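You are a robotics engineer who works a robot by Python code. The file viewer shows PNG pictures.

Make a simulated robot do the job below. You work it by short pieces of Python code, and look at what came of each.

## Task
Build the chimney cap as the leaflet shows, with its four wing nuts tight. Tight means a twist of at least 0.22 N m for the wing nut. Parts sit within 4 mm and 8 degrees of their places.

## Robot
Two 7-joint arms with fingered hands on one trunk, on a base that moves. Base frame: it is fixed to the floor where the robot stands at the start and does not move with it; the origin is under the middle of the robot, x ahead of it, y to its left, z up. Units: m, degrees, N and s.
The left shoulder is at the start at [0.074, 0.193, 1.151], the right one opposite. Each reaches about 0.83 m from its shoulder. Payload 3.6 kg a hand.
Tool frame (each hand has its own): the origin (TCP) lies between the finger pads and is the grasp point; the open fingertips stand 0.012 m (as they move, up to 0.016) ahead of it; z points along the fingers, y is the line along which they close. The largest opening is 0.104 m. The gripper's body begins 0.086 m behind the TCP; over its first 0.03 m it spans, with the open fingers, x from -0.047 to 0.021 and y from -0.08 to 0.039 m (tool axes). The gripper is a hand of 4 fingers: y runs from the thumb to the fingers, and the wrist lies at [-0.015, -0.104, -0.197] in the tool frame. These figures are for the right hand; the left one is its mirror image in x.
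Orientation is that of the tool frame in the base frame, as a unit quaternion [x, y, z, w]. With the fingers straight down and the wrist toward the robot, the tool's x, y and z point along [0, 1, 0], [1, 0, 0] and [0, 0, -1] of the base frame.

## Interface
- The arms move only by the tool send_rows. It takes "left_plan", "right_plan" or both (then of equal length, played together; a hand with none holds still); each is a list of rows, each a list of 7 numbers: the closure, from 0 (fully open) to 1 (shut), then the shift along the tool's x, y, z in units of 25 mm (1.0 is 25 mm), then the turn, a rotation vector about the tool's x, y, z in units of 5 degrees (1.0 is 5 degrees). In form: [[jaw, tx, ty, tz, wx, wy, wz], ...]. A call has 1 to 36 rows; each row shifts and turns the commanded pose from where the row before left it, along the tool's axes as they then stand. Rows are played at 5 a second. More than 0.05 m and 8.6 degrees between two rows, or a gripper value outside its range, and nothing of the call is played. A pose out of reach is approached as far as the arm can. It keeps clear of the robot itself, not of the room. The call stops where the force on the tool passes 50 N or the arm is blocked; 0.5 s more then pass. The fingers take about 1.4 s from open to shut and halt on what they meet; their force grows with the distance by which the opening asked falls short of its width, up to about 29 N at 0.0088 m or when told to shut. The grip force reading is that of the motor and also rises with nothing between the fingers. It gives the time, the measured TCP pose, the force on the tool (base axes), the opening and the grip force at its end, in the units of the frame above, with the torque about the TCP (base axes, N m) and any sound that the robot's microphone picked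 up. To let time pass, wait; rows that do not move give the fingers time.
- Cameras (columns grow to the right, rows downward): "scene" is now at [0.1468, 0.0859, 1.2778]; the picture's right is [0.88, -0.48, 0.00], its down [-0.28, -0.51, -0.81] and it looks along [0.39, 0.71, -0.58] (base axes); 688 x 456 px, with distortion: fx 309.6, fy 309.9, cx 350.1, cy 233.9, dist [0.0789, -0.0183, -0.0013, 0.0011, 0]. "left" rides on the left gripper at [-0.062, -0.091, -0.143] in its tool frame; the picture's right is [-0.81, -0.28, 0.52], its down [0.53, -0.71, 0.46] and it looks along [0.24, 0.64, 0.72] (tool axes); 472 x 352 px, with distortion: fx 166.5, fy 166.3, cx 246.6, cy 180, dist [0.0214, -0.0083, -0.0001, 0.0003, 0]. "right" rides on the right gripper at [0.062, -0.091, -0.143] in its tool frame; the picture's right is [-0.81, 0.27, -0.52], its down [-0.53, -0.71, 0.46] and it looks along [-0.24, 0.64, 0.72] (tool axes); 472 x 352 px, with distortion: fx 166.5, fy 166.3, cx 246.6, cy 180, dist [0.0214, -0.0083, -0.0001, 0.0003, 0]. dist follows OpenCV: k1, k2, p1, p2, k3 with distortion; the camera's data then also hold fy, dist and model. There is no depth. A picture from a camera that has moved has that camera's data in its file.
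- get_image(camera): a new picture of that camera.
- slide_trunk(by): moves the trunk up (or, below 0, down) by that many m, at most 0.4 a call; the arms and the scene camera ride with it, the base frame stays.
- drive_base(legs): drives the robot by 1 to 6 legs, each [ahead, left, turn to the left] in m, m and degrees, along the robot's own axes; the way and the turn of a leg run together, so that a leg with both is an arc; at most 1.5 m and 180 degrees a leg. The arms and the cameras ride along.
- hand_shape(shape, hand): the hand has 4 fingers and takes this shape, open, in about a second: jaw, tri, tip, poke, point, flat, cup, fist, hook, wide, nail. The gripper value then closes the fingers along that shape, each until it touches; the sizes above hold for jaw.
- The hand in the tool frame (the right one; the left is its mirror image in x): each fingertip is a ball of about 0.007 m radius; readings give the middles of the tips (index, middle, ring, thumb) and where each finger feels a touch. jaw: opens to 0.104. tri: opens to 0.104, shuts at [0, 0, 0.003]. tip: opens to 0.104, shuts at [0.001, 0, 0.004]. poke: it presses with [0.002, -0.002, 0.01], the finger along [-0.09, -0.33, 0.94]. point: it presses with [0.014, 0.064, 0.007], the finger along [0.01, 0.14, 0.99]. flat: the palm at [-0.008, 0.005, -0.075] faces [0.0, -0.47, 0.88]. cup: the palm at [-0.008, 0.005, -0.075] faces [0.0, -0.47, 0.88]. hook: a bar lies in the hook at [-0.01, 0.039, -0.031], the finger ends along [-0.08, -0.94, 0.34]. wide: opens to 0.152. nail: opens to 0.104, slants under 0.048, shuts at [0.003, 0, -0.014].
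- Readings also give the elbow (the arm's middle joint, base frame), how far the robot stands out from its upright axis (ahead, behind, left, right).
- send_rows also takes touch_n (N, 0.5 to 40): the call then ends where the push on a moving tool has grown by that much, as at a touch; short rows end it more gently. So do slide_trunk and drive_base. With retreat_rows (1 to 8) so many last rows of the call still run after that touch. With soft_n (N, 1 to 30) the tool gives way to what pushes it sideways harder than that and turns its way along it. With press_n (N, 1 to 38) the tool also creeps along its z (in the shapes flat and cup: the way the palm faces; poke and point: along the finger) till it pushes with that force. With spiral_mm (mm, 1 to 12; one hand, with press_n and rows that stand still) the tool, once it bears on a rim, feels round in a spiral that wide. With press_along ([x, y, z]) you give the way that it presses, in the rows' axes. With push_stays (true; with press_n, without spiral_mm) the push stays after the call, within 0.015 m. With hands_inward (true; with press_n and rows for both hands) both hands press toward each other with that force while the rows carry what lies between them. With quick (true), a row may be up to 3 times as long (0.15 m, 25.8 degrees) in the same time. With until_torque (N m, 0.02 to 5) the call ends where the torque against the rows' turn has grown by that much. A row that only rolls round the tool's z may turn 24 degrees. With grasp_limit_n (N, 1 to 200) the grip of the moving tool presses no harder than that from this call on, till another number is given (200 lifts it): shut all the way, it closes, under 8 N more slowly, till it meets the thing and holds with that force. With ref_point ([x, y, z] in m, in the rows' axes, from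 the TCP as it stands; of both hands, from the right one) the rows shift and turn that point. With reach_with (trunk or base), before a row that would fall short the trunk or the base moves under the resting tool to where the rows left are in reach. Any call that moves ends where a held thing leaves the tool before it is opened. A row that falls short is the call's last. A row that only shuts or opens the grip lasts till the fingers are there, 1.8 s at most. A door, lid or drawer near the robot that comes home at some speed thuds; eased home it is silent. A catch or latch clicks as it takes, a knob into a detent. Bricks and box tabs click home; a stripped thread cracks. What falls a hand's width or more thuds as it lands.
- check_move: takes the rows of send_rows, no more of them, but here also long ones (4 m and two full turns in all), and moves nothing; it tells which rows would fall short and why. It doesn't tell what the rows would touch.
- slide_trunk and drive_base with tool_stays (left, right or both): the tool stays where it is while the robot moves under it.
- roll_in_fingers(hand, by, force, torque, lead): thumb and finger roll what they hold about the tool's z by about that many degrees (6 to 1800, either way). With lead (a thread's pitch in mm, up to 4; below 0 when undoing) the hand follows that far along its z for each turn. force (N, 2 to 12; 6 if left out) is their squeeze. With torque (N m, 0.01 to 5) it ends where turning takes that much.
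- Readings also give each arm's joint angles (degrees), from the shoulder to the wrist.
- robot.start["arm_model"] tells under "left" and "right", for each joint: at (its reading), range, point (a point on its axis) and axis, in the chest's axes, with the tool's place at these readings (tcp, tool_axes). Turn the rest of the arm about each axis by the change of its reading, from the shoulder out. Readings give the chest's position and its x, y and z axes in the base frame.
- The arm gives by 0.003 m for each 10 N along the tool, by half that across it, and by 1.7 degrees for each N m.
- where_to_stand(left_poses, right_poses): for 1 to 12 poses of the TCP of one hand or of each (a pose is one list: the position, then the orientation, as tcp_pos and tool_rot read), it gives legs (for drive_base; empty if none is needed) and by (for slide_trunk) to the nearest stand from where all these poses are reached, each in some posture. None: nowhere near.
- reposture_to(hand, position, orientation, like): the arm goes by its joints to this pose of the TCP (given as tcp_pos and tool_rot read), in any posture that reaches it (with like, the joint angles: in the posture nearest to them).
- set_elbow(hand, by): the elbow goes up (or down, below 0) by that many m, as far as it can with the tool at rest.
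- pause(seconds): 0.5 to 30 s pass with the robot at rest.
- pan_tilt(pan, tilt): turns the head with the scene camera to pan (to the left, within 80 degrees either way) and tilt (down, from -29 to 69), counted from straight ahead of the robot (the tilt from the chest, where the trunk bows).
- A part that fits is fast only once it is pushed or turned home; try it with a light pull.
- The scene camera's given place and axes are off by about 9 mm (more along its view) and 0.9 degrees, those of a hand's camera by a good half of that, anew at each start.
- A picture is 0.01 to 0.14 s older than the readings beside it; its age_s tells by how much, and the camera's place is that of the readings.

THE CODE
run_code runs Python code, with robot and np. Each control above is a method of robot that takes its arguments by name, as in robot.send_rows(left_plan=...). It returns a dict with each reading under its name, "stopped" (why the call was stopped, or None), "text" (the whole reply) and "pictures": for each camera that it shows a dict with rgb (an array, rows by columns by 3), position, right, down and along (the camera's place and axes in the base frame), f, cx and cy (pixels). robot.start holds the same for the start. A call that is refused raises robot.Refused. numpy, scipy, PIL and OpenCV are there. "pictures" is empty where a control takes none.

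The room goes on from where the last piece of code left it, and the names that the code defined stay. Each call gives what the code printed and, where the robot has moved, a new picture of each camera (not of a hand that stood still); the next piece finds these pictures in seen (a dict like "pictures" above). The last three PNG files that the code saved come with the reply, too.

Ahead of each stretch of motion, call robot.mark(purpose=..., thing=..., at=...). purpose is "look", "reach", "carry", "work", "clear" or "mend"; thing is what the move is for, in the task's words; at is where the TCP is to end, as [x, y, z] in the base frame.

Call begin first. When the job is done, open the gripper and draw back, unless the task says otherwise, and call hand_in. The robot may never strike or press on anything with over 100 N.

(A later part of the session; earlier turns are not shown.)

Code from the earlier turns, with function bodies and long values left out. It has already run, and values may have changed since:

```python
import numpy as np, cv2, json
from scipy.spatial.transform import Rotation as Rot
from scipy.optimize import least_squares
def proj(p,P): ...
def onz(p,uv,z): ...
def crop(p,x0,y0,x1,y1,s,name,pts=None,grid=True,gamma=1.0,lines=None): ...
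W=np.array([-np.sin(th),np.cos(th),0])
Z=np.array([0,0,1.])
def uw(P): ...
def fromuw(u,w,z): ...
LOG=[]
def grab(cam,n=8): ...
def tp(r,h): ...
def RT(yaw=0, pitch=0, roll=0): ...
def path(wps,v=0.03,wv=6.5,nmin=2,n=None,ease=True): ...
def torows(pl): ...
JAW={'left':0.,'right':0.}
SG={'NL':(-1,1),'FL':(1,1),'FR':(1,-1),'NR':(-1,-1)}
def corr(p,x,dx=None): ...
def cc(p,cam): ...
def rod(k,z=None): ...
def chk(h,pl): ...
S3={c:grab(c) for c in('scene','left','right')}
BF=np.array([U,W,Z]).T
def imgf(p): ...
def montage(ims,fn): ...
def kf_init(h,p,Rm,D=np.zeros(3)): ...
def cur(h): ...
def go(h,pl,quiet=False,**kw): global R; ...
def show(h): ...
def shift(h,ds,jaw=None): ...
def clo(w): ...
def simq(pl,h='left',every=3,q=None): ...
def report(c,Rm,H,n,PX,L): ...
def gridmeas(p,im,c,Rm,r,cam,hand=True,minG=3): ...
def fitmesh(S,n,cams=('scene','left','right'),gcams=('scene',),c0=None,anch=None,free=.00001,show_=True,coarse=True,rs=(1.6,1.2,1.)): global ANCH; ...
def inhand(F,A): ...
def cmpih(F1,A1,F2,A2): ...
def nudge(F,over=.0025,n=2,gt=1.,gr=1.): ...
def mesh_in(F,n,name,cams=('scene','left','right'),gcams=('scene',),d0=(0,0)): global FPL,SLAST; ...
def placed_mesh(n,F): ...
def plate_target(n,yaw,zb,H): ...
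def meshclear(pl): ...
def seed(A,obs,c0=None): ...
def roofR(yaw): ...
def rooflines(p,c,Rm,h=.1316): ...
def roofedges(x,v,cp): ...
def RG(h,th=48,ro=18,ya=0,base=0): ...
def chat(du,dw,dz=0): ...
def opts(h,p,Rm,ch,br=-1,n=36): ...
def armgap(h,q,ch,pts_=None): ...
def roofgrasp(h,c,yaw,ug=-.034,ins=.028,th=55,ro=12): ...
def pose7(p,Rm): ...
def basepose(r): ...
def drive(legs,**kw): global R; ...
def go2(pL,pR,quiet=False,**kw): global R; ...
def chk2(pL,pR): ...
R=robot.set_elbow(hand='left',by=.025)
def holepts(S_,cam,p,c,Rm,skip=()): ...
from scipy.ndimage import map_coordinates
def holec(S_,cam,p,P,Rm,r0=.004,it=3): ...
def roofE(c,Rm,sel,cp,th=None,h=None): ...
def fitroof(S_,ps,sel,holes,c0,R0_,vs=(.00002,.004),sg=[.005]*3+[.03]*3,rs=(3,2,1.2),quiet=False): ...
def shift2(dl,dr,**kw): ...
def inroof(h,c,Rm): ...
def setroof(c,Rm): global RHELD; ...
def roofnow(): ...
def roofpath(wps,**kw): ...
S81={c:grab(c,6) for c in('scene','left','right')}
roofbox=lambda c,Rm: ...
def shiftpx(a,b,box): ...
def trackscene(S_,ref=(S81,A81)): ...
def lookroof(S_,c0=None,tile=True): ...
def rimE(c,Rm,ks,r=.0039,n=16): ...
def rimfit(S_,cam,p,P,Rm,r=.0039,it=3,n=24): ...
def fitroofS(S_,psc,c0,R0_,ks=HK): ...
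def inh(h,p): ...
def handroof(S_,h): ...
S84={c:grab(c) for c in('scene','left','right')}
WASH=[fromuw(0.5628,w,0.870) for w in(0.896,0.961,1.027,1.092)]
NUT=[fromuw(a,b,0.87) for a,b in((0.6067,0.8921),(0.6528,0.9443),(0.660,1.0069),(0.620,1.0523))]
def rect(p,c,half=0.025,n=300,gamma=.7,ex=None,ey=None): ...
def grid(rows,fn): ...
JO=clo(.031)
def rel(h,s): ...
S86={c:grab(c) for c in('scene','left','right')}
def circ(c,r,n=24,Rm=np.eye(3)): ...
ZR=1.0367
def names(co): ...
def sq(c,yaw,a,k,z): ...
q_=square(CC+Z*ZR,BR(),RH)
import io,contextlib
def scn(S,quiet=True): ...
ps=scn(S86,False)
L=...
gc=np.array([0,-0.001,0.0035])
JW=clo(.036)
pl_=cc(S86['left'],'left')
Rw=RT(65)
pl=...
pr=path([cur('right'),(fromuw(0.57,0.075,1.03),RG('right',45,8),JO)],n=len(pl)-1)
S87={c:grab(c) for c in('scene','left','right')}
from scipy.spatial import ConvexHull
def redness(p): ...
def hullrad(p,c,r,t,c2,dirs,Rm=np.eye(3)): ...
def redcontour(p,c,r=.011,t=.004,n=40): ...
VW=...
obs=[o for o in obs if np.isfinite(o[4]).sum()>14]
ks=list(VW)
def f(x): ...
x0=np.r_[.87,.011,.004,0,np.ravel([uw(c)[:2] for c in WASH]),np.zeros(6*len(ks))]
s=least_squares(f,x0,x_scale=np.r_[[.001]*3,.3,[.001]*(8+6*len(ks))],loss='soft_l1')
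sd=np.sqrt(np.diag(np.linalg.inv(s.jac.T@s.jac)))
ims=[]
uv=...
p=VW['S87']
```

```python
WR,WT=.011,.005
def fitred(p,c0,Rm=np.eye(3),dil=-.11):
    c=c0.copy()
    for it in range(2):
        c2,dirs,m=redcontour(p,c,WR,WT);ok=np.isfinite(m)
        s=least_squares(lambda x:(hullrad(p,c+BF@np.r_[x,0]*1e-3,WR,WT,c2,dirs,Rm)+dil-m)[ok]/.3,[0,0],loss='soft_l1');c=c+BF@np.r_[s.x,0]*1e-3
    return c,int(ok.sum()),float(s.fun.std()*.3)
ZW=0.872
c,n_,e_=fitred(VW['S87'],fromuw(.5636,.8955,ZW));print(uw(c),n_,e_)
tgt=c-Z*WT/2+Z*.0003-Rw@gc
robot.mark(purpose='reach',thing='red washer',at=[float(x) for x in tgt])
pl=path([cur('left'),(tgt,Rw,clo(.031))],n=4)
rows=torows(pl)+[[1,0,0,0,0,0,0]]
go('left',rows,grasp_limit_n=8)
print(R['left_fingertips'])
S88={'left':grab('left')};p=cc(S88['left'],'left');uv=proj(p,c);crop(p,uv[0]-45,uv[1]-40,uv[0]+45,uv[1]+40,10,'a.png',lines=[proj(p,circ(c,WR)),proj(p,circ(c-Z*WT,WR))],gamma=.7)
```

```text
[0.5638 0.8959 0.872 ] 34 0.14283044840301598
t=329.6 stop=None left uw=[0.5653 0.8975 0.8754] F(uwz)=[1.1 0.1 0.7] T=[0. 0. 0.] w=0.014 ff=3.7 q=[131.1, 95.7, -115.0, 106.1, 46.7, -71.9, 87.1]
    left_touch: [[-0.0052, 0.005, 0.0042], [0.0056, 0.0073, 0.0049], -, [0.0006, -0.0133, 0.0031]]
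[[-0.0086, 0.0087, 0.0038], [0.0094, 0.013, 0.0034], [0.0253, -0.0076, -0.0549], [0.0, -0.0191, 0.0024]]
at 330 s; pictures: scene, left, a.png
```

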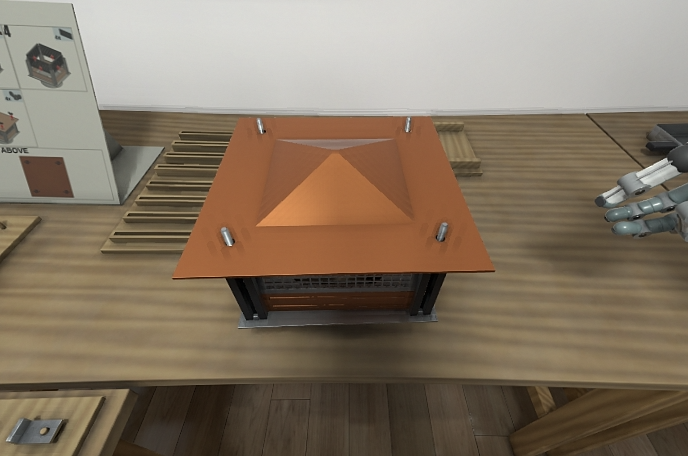

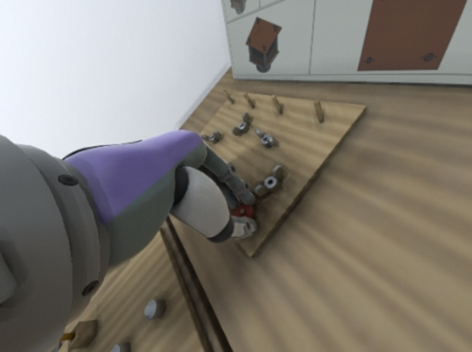

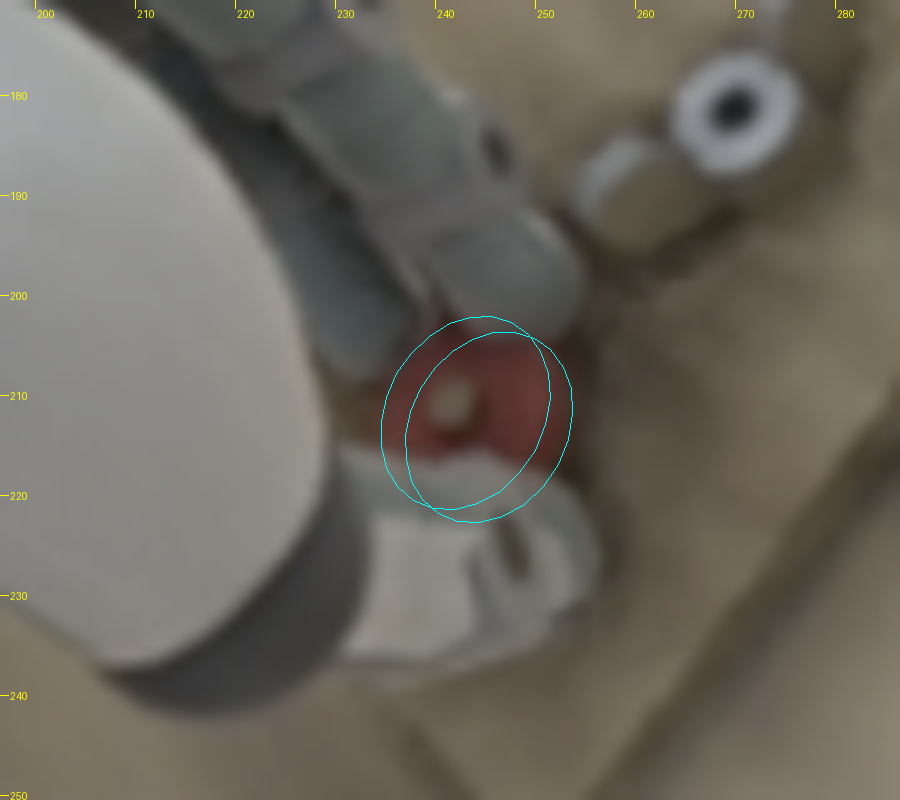

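```python
print(uw(cur('left')[0]))
robot.mark(purpose='carry',thing='red washer',at=[float(x) for x in rod('NL',1.062)])
go('left',shift('left',[(0,0,0),(0,0,.004),(0,0,.010),(0,0,.016)]))
print(R['left_fingertips'])
S89={'left':grab('left')};p=cc(S89['left'],'left');pT,RT_=tp(R,'left');c=pT+RT_@np.array([.001,-.0025,.0065])+Z*WT/2
uv=proj(p,c);crop(p,uv[0]-45,uv[1]-40,uv[0]+45,uv[1]+40,10,'a.png',lines=[proj(p,circ(c,WR)),proj(p,circ(c-Z*WT,WR)),proj(p,circ(c,.0037))],gamma=.7)
```

```text
[0.5647 0.8971 0.8741]
t=331.3 stop=stopped in row 4 (left hand): the held thing left the tool; the commanded pose is now the measured one left uw=[0.5646 0.8968 0.9036] F(uwz)=[ 0.1 -0.3  0.2] T=[-0.04  0.01 -0.06] w=0.0002 ff=0.1 q=[132.5, 97.0, -110.6, 107.6, 48.8, -76.5, 83.4]
[[-0.0078, 0.0044, 0.0038], [0.0091, 0.0052, 0.0038], [0.0246, -0.0071, -0.0559], [0.0001, -0.0098, 0.0027]]
at 331 s; pictures: scene, left, a.png
```

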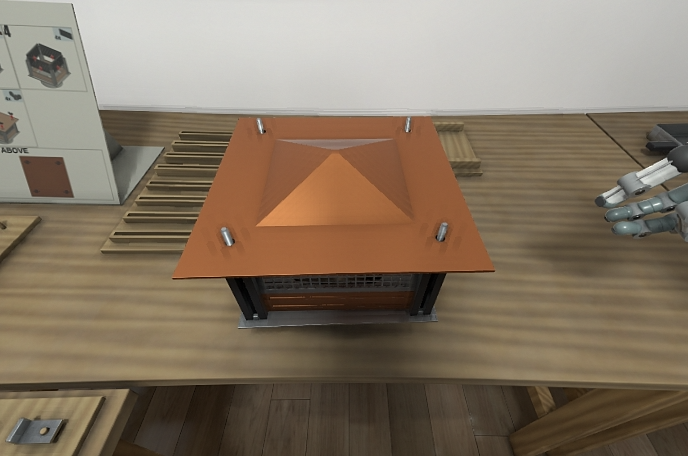

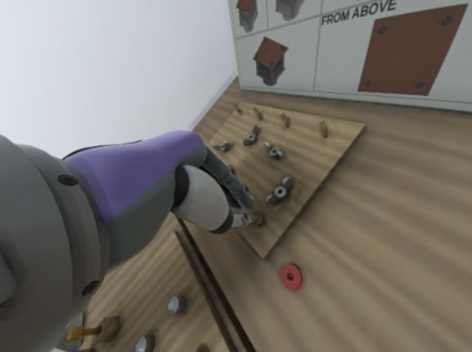

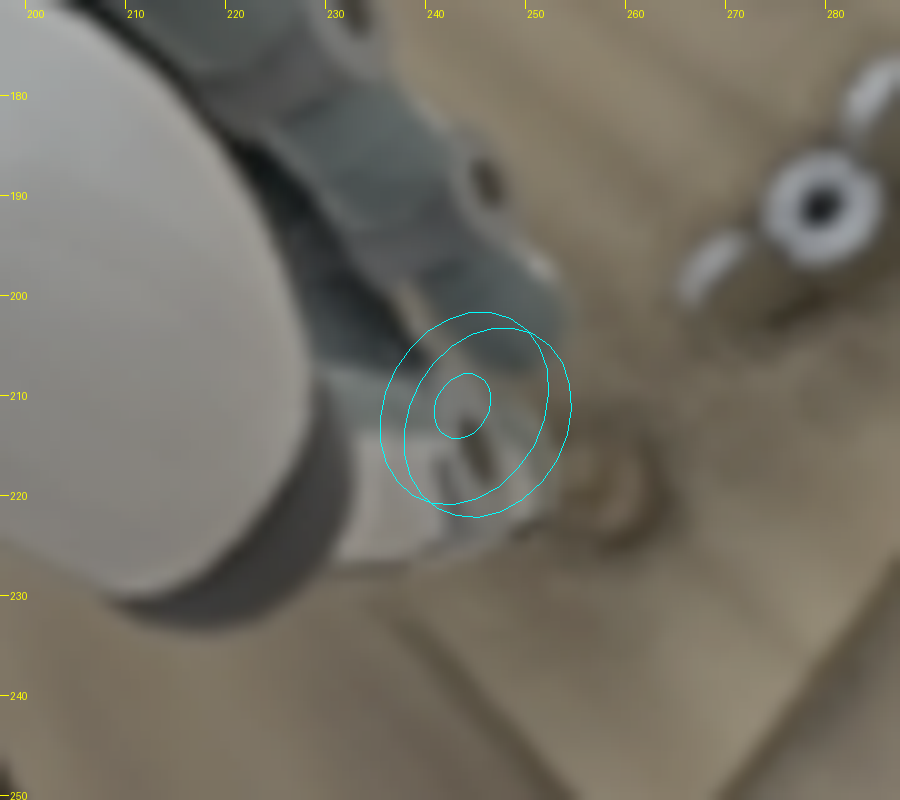

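```python
print(LOG[-1][:1500])
S89={'left':grab('left',16)};p=cc(S89['left'],'left')
crop(p,240,200,320,300,10,'a.png',gamma=.8)
for z in(.854,.856,.858): print(uw(onz(p,(290.5,276),z)))
```

```text
clock: 331.3
left_tcp_pos: [0.2545, 1.0287, 0.9036]
left_tool_rot: [0.061, 0.998, 0.002, 0.0]
left_ft_force: [0.2, -0.3, 0.2]
left_torque: [-0.04, 0.0, -0.06]
left_width: 0.0002
left_finger_force: 0.1
left_shape: tri
left_fingertips: [[-0.0078, 0.0044, 0.0038], [0.0091, 0.0052, 0.0038], [0.0246, -0.0071, -0.0559], [0.0001, -0.0098, 0.0027]]
left_joint angles: [132.5, 97.0, -110.6, 107.6, 48.8, -76.5, 83.4]
left_elbow: [-0.0533, 0.862, 1.1377]
right_tcp_pos: [0.5173, 0.2505, 1.0306]
right_tool_rot: [0.907, 0.176, 0.003, -0.382]
right_ft_force: [-0.4, 0.5, 0.1]
right_torque: [0.01, 0.01, 0.04]
right_width: 0.0333
right_finger_force: 0.0
right_shape: tri
right_fingertips: [[0.0082, 0.0227, 0.0042], [-0.008, 0.0228, 0.0038], [-0.0248, -0.0066, -0.0547], [-0.0007, -0.0242, 0.0024]]
right_joint angles: [132.8, 78.6, -86.4, 121.9, 101.0, -91.8, 133.2]
right_elbow: [0.3401, -0.0584, 1.1713]
left joints allow a turn about the tool's z of: [160.0, -130.0]
trunk travel left (down, up): [-0.383, 0.153]
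robot x, y, heading: [0.037, 0.3614, 17.5]
stands out: [0.475, 0.263, 0.618, 0.559]
chest position: [0.0902, 0.3807, 1.159]
chest axes: [[0.8293, 0.2634, -0.4928], [-0.3028, 0.9531, 0.0], [0.4697, 0.1492, 0.8702]]
head pan, tilt: [0.0, 47.9]
stopped in row 4 (left hand): the held thing left the tool; the commanded pose is now the measured one
[0.5415 0.8312 0.854 ]
[0.5419 0.8307 0.856 ]
[0.5423 0.8302 0.858 ]
at 331 s; pictures: a.png
```

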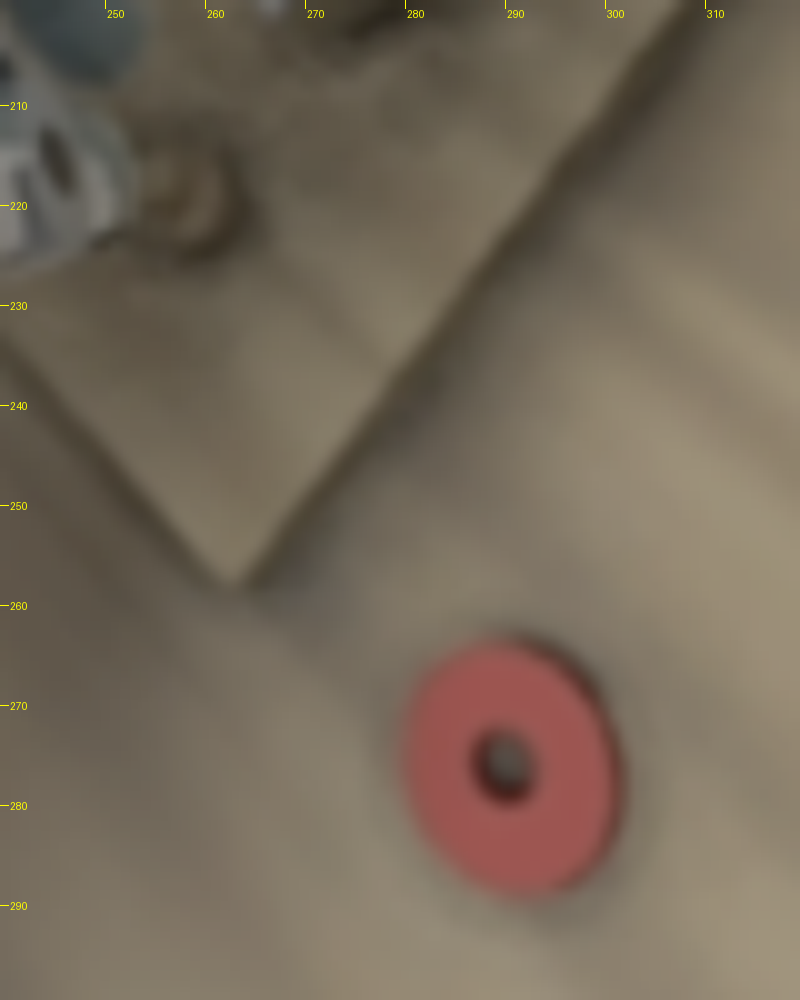

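```python
ZB=0.852
cW,n_,e_=fitred(p,fromuw(.542,.8307,ZB+.004));print(uw(cW),n_,e_)
robot.mark(purpose='mend',thing='red washer',at=[float(x) for x in cW+Z*.02])
R=robot.hand_shape(shape='nail',hand='left');LOG.append(R['text']);JAW['left']=0.;show('left');print(R['left_fingertips'])
kf_init('left',*tp(R,'left'))
Rw=RT(0)
pl=path([cur('left'),(cW+Z*0.028,Rw,clo(.034))],wv=8)
chk('left',pl);simq(pl)
go('left',pl);print(R['left_fingertips'])
S90={'left':grab('left')};p=cc(S90['left'],'left')
uv=proj(p,cW);crop(p,uv[0]-60,uv[1]-55,uv[0]+40,uv[1]+35,10,'a.png',lines=[proj(p,circ(cW,WR)),proj(p,circ(cW-Z*.004,WR))],gamma=.7)
```

```text
[0.5415 0.8312 0.856 ] 40 0.20545928403937294
t=332.2 stop=None left uw=[0.5647 0.8967 0.9036] F(uwz)=[ 0.3 -0.2  0.5] T=[-0.   -0.01  0.  ] w=0.0951 ff=0.1 q=[132.5, 97.0, -110.6, 107.6, 48.8, -76.5, 83.4]
[[-0.001, 0.0528, 0.0044], [0.0099, -0.0052, -0.0433], [0.0246, -0.0071, -0.0559], [-0.0002, -0.0533, 0.0038]]
   CHECK: every row is in reach
0 [0.56 0.89 0.9 ] [ 132.   98. -111.  109.   49.  -74.   81.] [0.21 0.84 1.14] 0.0 0.32
3 [0.56 0.87 0.9 ] [ 132.  105. -110.  113.   52.  -61.   59.] [0.18 0.83 1.13] 0.0 0.32
6 [0.55 0.85 0.89] [ 130.  109. -109.  113.   65.  -49.   30.] [0.16 0.83 1.13] 0.0 0.32
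9 [0.54 0.83 0.88] [ 130.  110. -110.  110.   81.  -45.    3.] [0.15 0.83 1.12] 0.0 0.32
t=335.7 stop=None left uw=[0.5417 0.832  0.8839] F(uwz)=[ 0.2 -0.4  0.2] T=[-0.01 -0.04  0.  ] w=0.0388 ff=0.1 q=[127.9, 109.9, -108.4, 110.4, 81.5, -43.9, 3.4]
[[-0.0024, 0.0249, -0.0143], [0.0092, -0.0044, -0.0469], [0.0246, -0.0071, -0.0559], [-0.0012, -0.0278, -0.0149]]
at 336 s; pictures: scene, left, a.png
```

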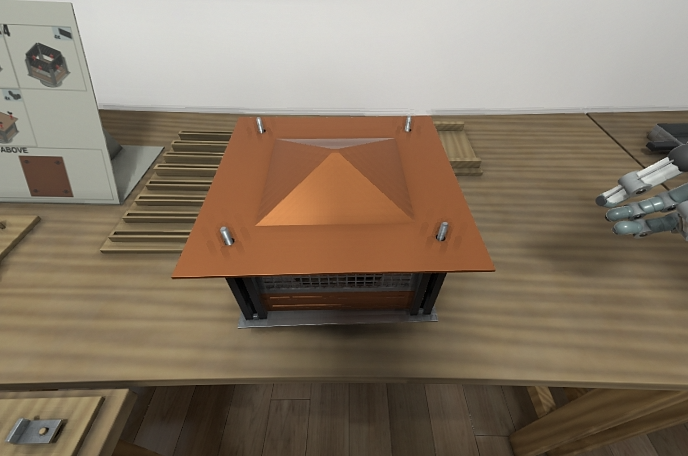

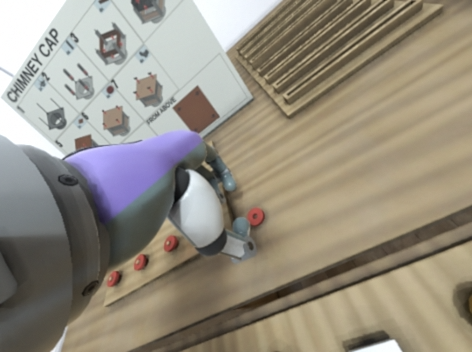

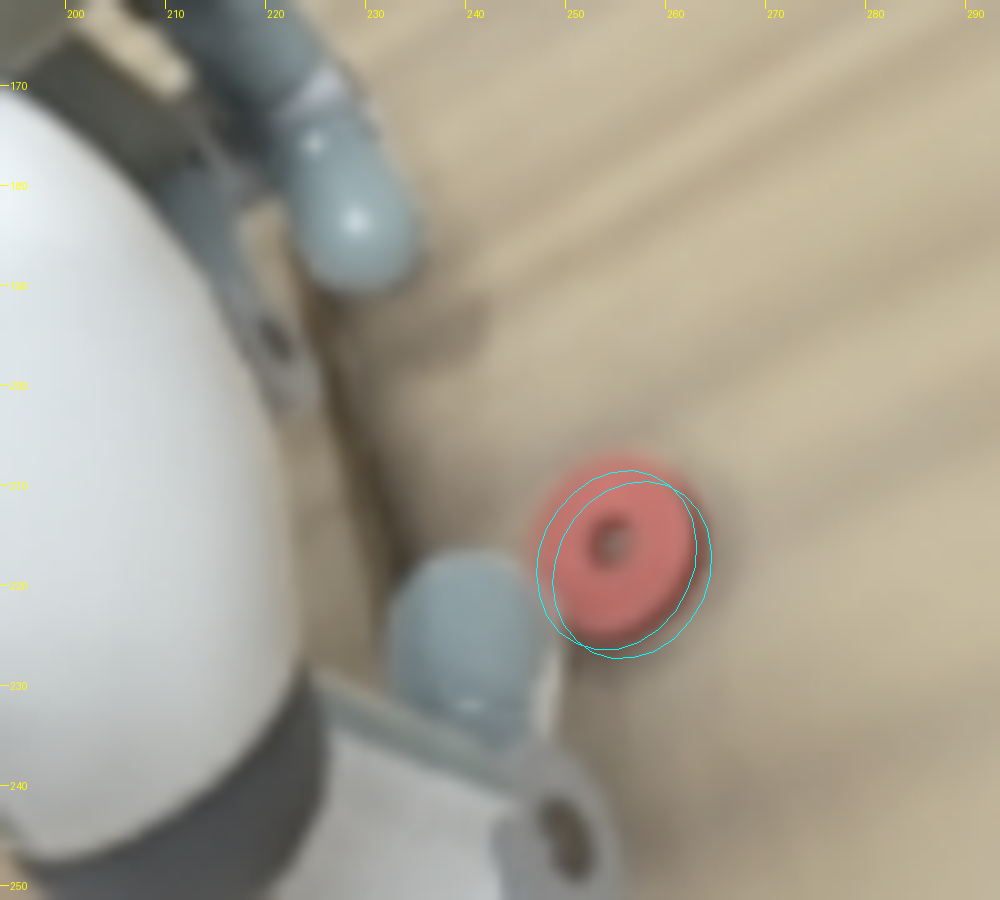

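```python
V2={'a':cc(S89['left'],'left'),'b':cc(S90['left'],'left')}
def fit2(V,c0,free_t=False):
    ks=list(V);c0=c0.copy()
    for it in range(2):
        obs=[(k,)+redcontour(V[k],c0,WR,.004) for k in ks]
        def f(x):
            res=[]
            for k,c2,dirs,m in obs:
                p=corr(V[k],x[5+6*ks.index(k):][:6]);ok=np.isfinite(m)
                res.append((hullrad(p,fromuw(*x[:3]),x[3],x[4],c2,dirs)-.11-m)[ok]/.3)
            res.append(x[5:]/np.tile([.0005]*3+[.003]*3,len(ks)));return np.concatenate(res)
        s=least_squares(f,np.r_[uw(c0),WR,.004,np.zeros(6*len(ks))],x_scale=.001,loss='soft_l1');c0=fromuw(*s.x[:3])
    print(s.x[:5],np.sqrt(np.diag(np.linalg.inv(s.jac.T@s.jac)))[:5],s.fun.std());return c0
c=fit2(V2,cW)
for z in(.854,.855,.856,.858): print(z,[uw(fitred(V2[k],fromuw(.542,.831,z))[0]) for k in V2])
print(uw(cur('left')[0]),np.degrees(Rot.from_matrix(BF.T@cur('left')[1]@Rw.T@BF).as_rotvec()))
```

```text
[0.5419 0.8305 0.8581 0.0111 0.0031] [0.0006 0.0008 0.0017 0.0001 0.0005] 0.45773338308090583
0.854 [array([0.541 , 0.8317, 0.854 ]), array([0.545 , 0.8322, 0.854 ])]
0.855 [array([0.5413, 0.8315, 0.855 ]), array([0.5445, 0.8319, 0.855 ])]
0.856 [array([0.5415, 0.8312, 0.856 ]), array([0.5439, 0.8316, 0.856 ])]
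0.858 [array([0.542 , 0.8307, 0.858 ]), array([0.5428, 0.8309, 0.858 ])]
[0.5417 0.8316 0.8839] [ 0.0698 -0.2036  0.1397]
at 336 s; pictures: none, as the robot has not moved
```

```python
tgt=fromuw(.5450,.8334,.8505)
robot.mark(purpose='mend',thing='red washer',at=[float(x) for x in tgt])
JN=clo(.030)
go('left',path([cur('left'),(tgt,Rw,JN)],n=4))
print(R['left_fingertips'])
go('left',[[JN,0,0,0,0,0,0]]*2,press_n=3)
print(R['left_fingertips'])
p=cc(grab('left'),'left');uv=proj(p,cW);crop(p,uv[0]-55,uv[1]-50,uv[0]+45,uv[1]+40,10,'a.png',gamma=.7)
```

```text
t=336.9 stop=None left uw=[0.5444 0.8324 0.8499] F(uwz)=[-0.3 -0.   0.5] T=[0.   0.   0.03] w=0.0311 ff=0.0 q=[125.4, 107.2, -113.0, 107.8, 80.4, -37.2, 4.0]
[[-0.0024, 0.0224, -0.0139], [0.0092, -0.0044, -0.0469], [0.0258, -0.0076, -0.055], [-0.0018, -0.0227, -0.0153]]
t=337.8 stop=None left uw=[0.5442 0.8332 0.8467] F(uwz)=[0.2 0.7 0.2] T=[ 0.03  0.   -0.03] w=0.0311 ff=0.0 q=[125.3, 107.1, -113.3, 107.7, 80.2, -36.7, 4.1]
    left_mean force: [-0.32, -0.55, 0.07]
[[-0.0024, 0.0224, -0.0139], [0.0092, -0.0044, -0.0469], [0.0248, -0.0072, -0.055], [-0.0018, -0.0227, -0.0153]]
at 338 s; pictures: scene, left, a.png
```

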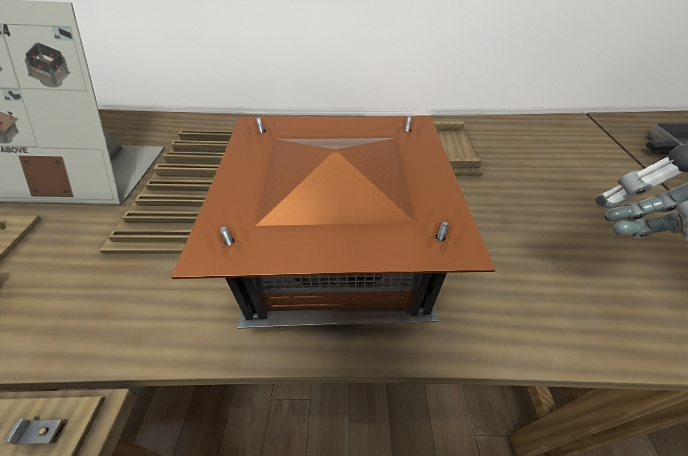

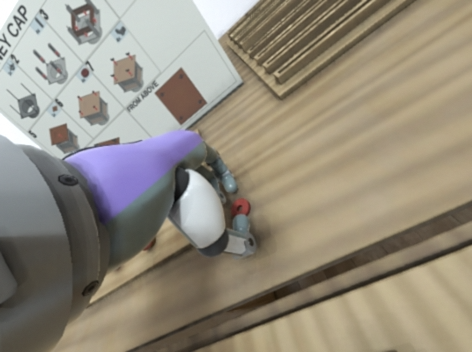

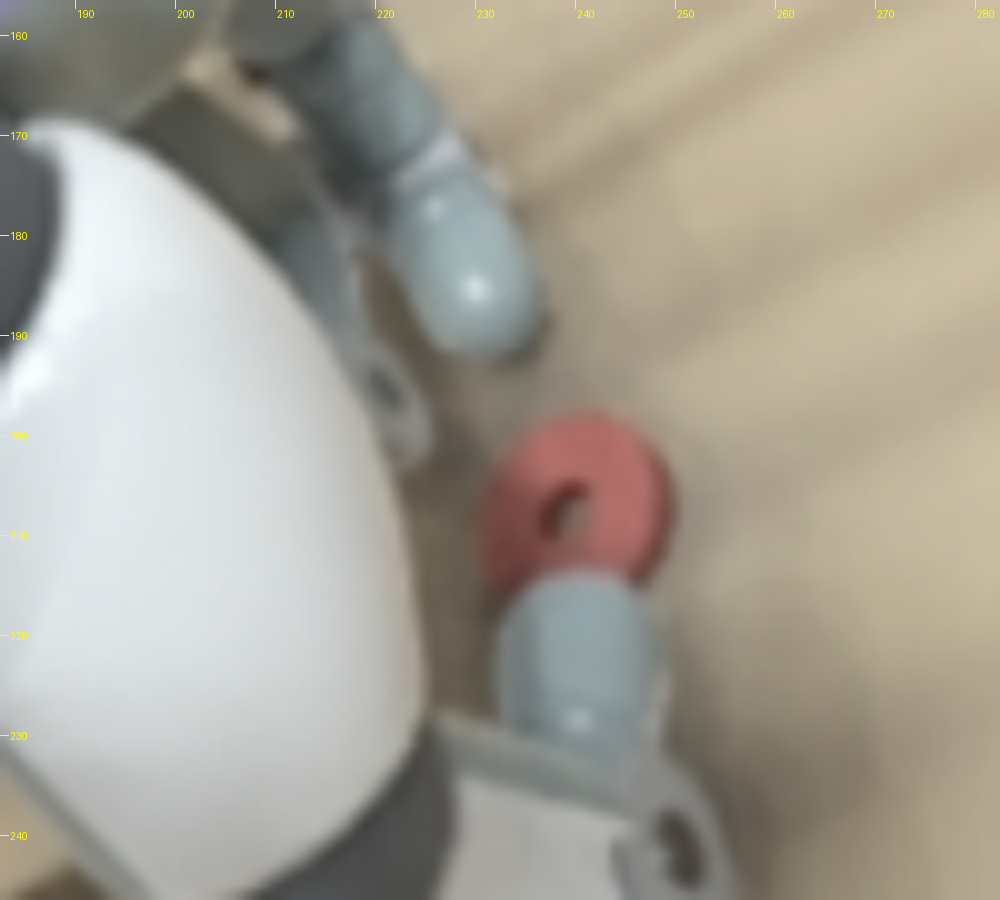

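```python
def intool(h,c): pT,Rt=tp(R,h);return (Rt.T@(c-pT)*1000).round(1)
go('left',[[JN,0,0,0,0,0,0]]*4,press_n=3)
print(R['left_fingertips'])
p=cc(grab('left'),'left')
for z in(.855,.857): c_,n_,e_=fitred(p,fromuw(.5435,.8314,z));print(z,uw(c_),n_,e_,intool('left',c_))
```

```text
t=338.9 stop=None left uw=[0.5443 0.8315 0.8434] F(uwz)=[0.4 0.2 1.7] T=[ 0.   -0.02 -0.01] w=0.031 ff=0.0 q=[124.9, 106.8, -114.0, 107.3, 79.9, -35.6, 4.3]
    left_mean force: [0.23, -0.02, -0.21]
    left_touch: [[-0.0056, 0.019, -0.0075], -, -, -]
[[-0.0023, 0.0222, -0.0142], [0.0092, -0.0044, -0.0469], [0.0248, -0.0072, -0.055], [-0.0018, -0.0227, -0.0153]]
0.855 [0.5425 0.8319 0.855 ] 32 0.13983738435555473 [  0.4  -1.8 -11.6]
0.857 [0.5411 0.831  0.857 ] 32 0.1496297535217612 [ -0.6  -3.3 -13.6]
at 339 s; pictures: scene, left
```

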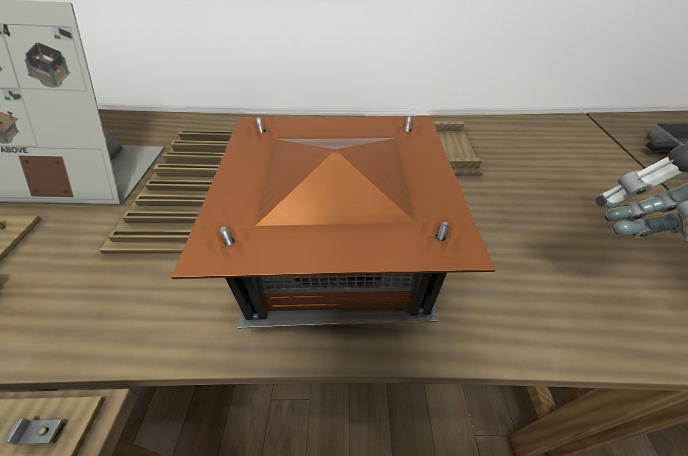

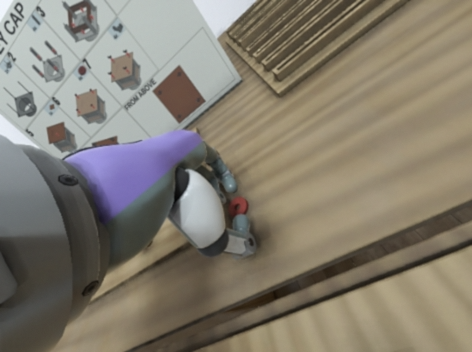

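```python
go('left',[[JN,0.085,-0.02,0,0,0,0],[JN,0,0,0,0,0,0],[JN,0,0,0,0,0,0],[1,0,0,0,0,0,0],[1,0,0,0,0,0,0]],press_n=3,grasp_limit_n=5)
print(R['left_fingertips'])
p=cc(grab('left'),'left');uv=proj(p,cW);crop(p,uv[0]-45,uv[1]-40,uv[0]+35,uv[1]+35,12,'a.png',gamma=.7)
for z in(.854,.856): c_,n_,e_=fitred(p,fromuw(.5435,.8314,z));print(z,uw(c_),n_,e_,intool('left',c_))
```

```text
t=340.4 stop=None left uw=[0.5445 0.8344 0.8427] F(uwz)=[ 0.9 -0.1  3.4] T=[-0.07 -0.02  0.05] w=0.0182 ff=2.6 q=[124.8, 106.7, -114.0, 106.9, 80.5, -35.4, 3.7]
    left_mean force: [0.44, 0.1, 2.96]
    left_touch: [[-0.0061, 0.01, -0.0081], -, -, [-0.0022, -0.0105, -0.0101]]
[[-0.0029, 0.015, -0.0131], [0.0092, -0.0044, -0.0469], [0.0248, -0.0072, -0.055], [-0.0022, -0.017, -0.0154]]
0.854 [0.5445 0.832  0.854 ] 23 0.17404934044733214 [ -2.4  -0.1 -11.3]
0.856 [0.543  0.8311 0.856 ] 22 0.14469733735585852 [ -3.3  -1.5 -13.3]
at 340 s; pictures: scene, left, a.png
```

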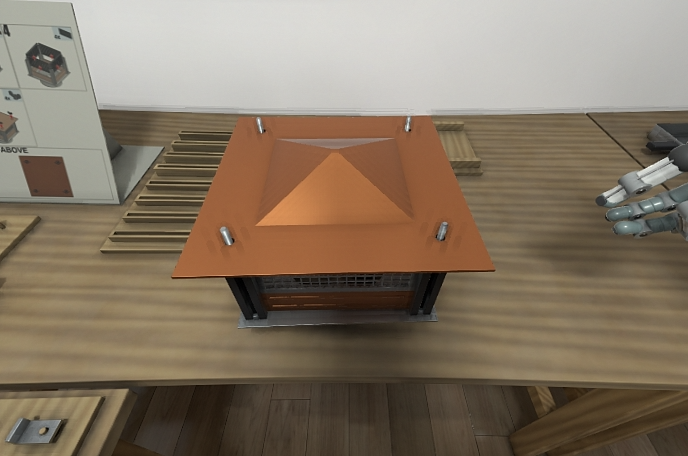

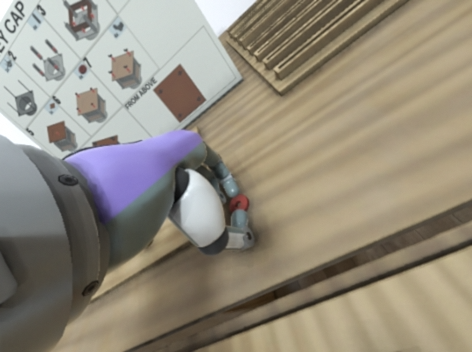

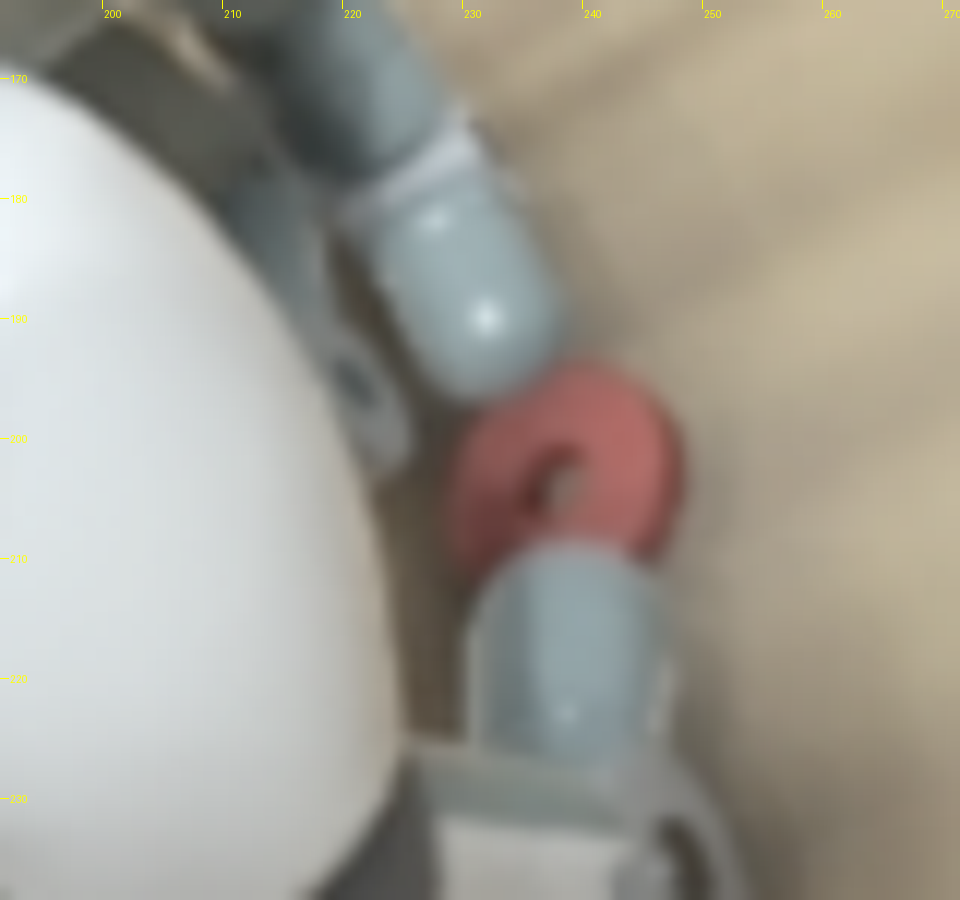

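```python
go('left',[[1,0,0,0,0,0,0]]*2,press_n=3);print(R['left_fingertips'])
go('left',shift('left',[(0,0,.003),(0,0,.006)]));print(R['left_fingertips'])
S91={'left':grab('left')}
p=cc(S91['left'],'left');crop(p,200,165,275,235,12,'a.png',gamma=.7)
```

```text
t=341.3 stop=None left uw=[0.5425 0.8348 0.8438] F(uwz)=[0.4 0.5 3.1] T=[-0.02  0.01 -0.03] w=0.0155 ff=4.6 q=[124.8, 106.9, -113.9, 107.0, 80.6, -35.5, 3.5]
    left_mean force: [0.08, -0.17, 3.16]
    left_touch: [[-0.0021, 0.0099, -0.0089], -, -, [-0.001, -0.0107, -0.0094]]
[[-0.0031, 0.014, -0.0141], [0.0088, -0.0029, -0.0534], [0.0258, -0.0068, -0.0611], [-0.0027, -0.0168, -0.0152]]
t=342.2 stop=None left uw=[0.5423 0.8345 0.8515] F(uwz)=[0.1 0.4 0.1] T=[-0.02  0.02  0.01] w=0.0147 ff=4.9 q=[124.8, 107.5, -112.2, 107.7, 81.0, -37.2, 3.3]
    left_touch: [[-0.0004, 0.0092, -0.0081], -, -, [-0.0001, -0.0117, -0.0077]]
[[-0.0026, 0.0147, -0.0126], [0.009, -0.0032, -0.0557], [0.0252, -0.0064, -0.0638], [-0.0027, -0.0168, -0.0152]]
at 342 s; pictures: scene, left, a.png
```

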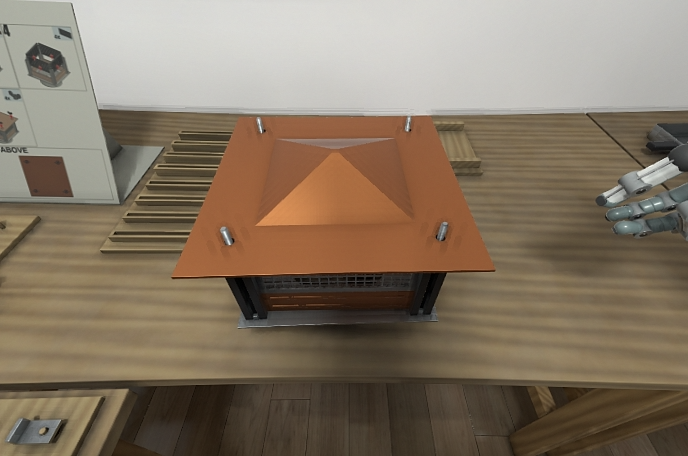

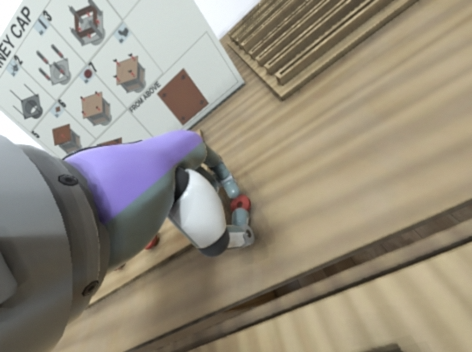

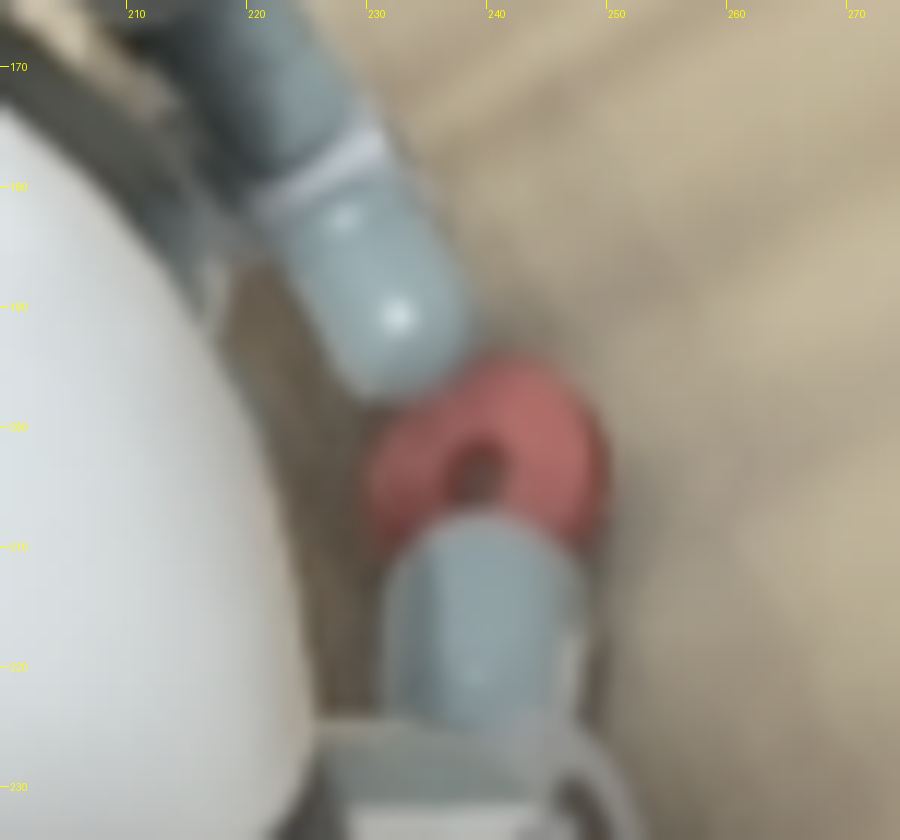

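```python
robot.mark(purpose='carry',thing='red washer',at=[float(x) for x in rod('NL',1.052)])
go('left',shift('left',[(0,0,.008),(0,0,.008)]));print(R['left_fingertips'])
S92={'left':grab('left')}
p=cc(S92['left'],'left');crop(p,200,165,275,235,12,'a.png',gamma=.7)
pT,Rt=tp(R,'left')
for z in(-.011,-.0125): c_,n_,e_=fitred(p,pT+Rt@np.array([-.002,-.001,z]));print(z,n_,e_,intool('left',c_))
wc=np.array([-.002,-.0012,-.008])   # centre of the washer's underside in the tool frame
Rp=RT(-80)
tg=rod('NL',1.0548+.004)-Rp@wc
pl=path([cur('left'),(fromuw(.542,.80,.95),RT(-12),1),(fromuw(.535,.66,1.05),RT(-45),1),(tg+W*.05+Z*.018,RT(-75),1),(tg,Rp,1)],v=.028)
print(len(pl));chk('left',pl);simq(pl)
```

```text
t=342.8 stop=None left uw=[0.5436 0.8342 0.8666] F(uwz)=[-0.6  0.7  0.3] T=[-0.05  0.02  0.01] w=0.0147 ff=4.9 q=[124.9, 108.3, -109.4, 108.8, 81.7, -40.1, 3.2]
    left_touch: [[0.0002, 0.0098, -0.0082], -, -, [-0.0007, -0.0111, -0.008]]
[[-0.0026, 0.0147, -0.0126], [0.009, -0.0032, -0.0557], [0.0252, -0.0064, -0.0638], [-0.0027, -0.0168, -0.0152]]
-0.011 21 0.17159401039591243 [ -5.2  -1.2 -11. ]
-0.0125 21 0.1371131734101751 [ -5.8  -2.4 -12.5]
20
   CHECK: every row is in reach
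0 [0.54 0.83 0.88] [ 126.  109. -107.  109.   84.  -43.    0.] [0.16 0.83 1.13] 0.0 0.318
3 [0.54 0.8  0.95] [130. 109. -97. 113.  93. -57.  -9.] [0.15 0.83 1.13] 0.0 0.318
6 [0.54 0.74 1.01] [134. 106. -90. 117. 103. -69. -16.] [0.18 0.83 1.13] 0.0 0.318
9 [0.54 0.67 1.05] [137.  98. -86. 121. 111. -74. -18.] [0.21 0.84 1.14] 0.0 0.318
12 [0.53 0.59 1.06] [138.  89. -85. 126. 116. -73. -19.] [0.26 0.84 1.16] 0.0 0.316
15 [0.52 0.5  1.07] [138.  76. -84. 128. 120. -70. -19.] [0.33 0.82 1.18] 0.0 0.266
18 [0.52 0.45 1.05] [135.  66. -86. 129. 116. -64. -16.] [0.38 0.8  1.19] 0.0 0.22
at 343 s; pictures: scene, left, a.png
```

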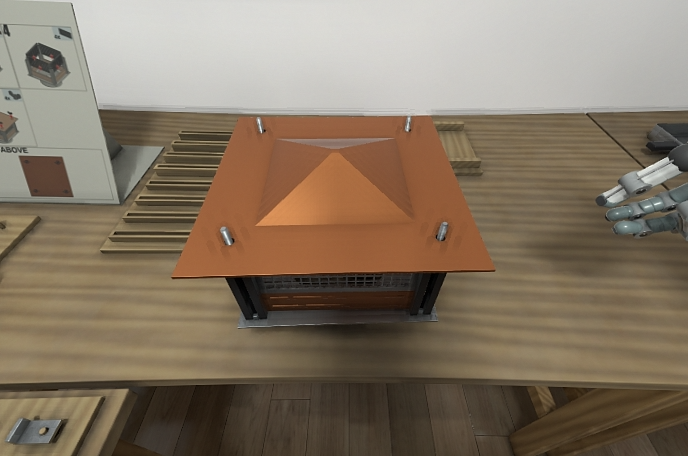

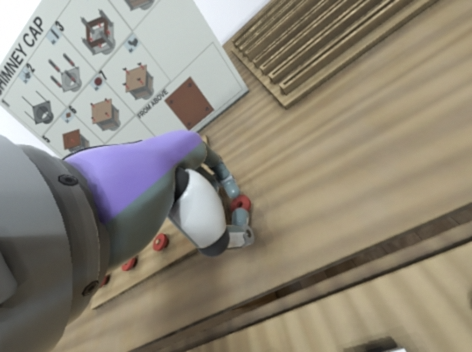

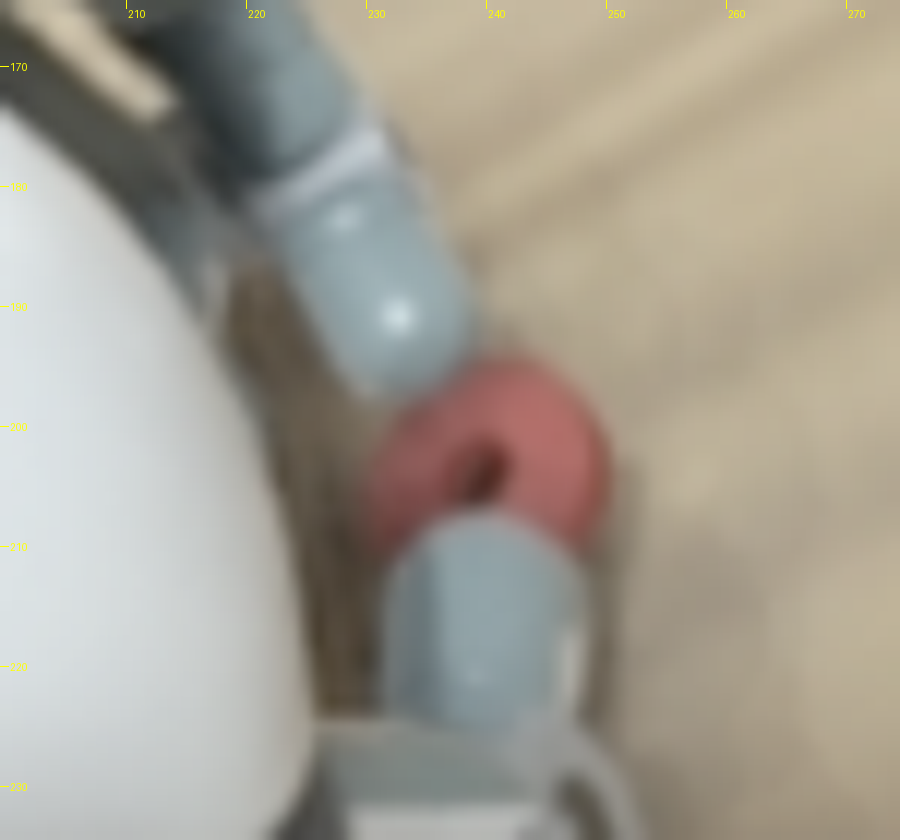

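```python
WT=.003
wc=np.array([-.0035,-.001,-.0075])
tg=rod('NL',1.0548+.004)-Rp@wc
pl=path([cur('left'),(fromuw(.542,.80,.95),RT(-12),1),(fromuw(.535,.66,1.05),RT(-45),1),(tg+W*.05+Z*.018,RT(-75),1),(tg,Rp,1)],v=.028)
go('left',pl);print(R['left_fingertips'])
S93={c:grab(c) for c in('scene','left')}
ps=scn(S93,False);p=cc(S93['left'],'left');pT,Rt=tp(R,'left');c=pT+Rt@wc
ims=[]
for q in(ps,p):
    uv=proj(q,rod('NL'));ims.append(crop(q,uv[0]-30,uv[1]-35,uv[0]+30,uv[1]+25,12,'a.png',gamma=.8,lines=[proj(q,circ(c+Z*WT,WR)),proj(q,circ(c+Z*WT,.0037)),proj(q,circ(rod('NL'),.003)),proj(q,circ(rod('NL',ZR),.00415))]))
montage(ims,'a.png')
```

```text
t=347.1 stop=None left uw=[0.5244 0.446  1.0516] F(uwz)=[ 0.3  0.2 -0.1] T=[0.06 0.01 0.  ] w=0.0149 ff=5.3 q=[134.3, 65.7, -86.0, 128.4, 116.0, -64.3, -16.5]
    left_touch: [[0.0002, 0.0086, -0.0082], -, -, [-0.0001, -0.0111, -0.0081]]
[[-0.0034, 0.0142, -0.0146], [0.0092, -0.0021, -0.0564], [0.025, -0.0041, -0.0644], [-0.0022, -0.0171, -0.0147]]
200000286102295]] [-0.42  1.2   1.84] [-0.016  0.053 -0.083]
at 347 s; pictures: scene, left, a.png
```

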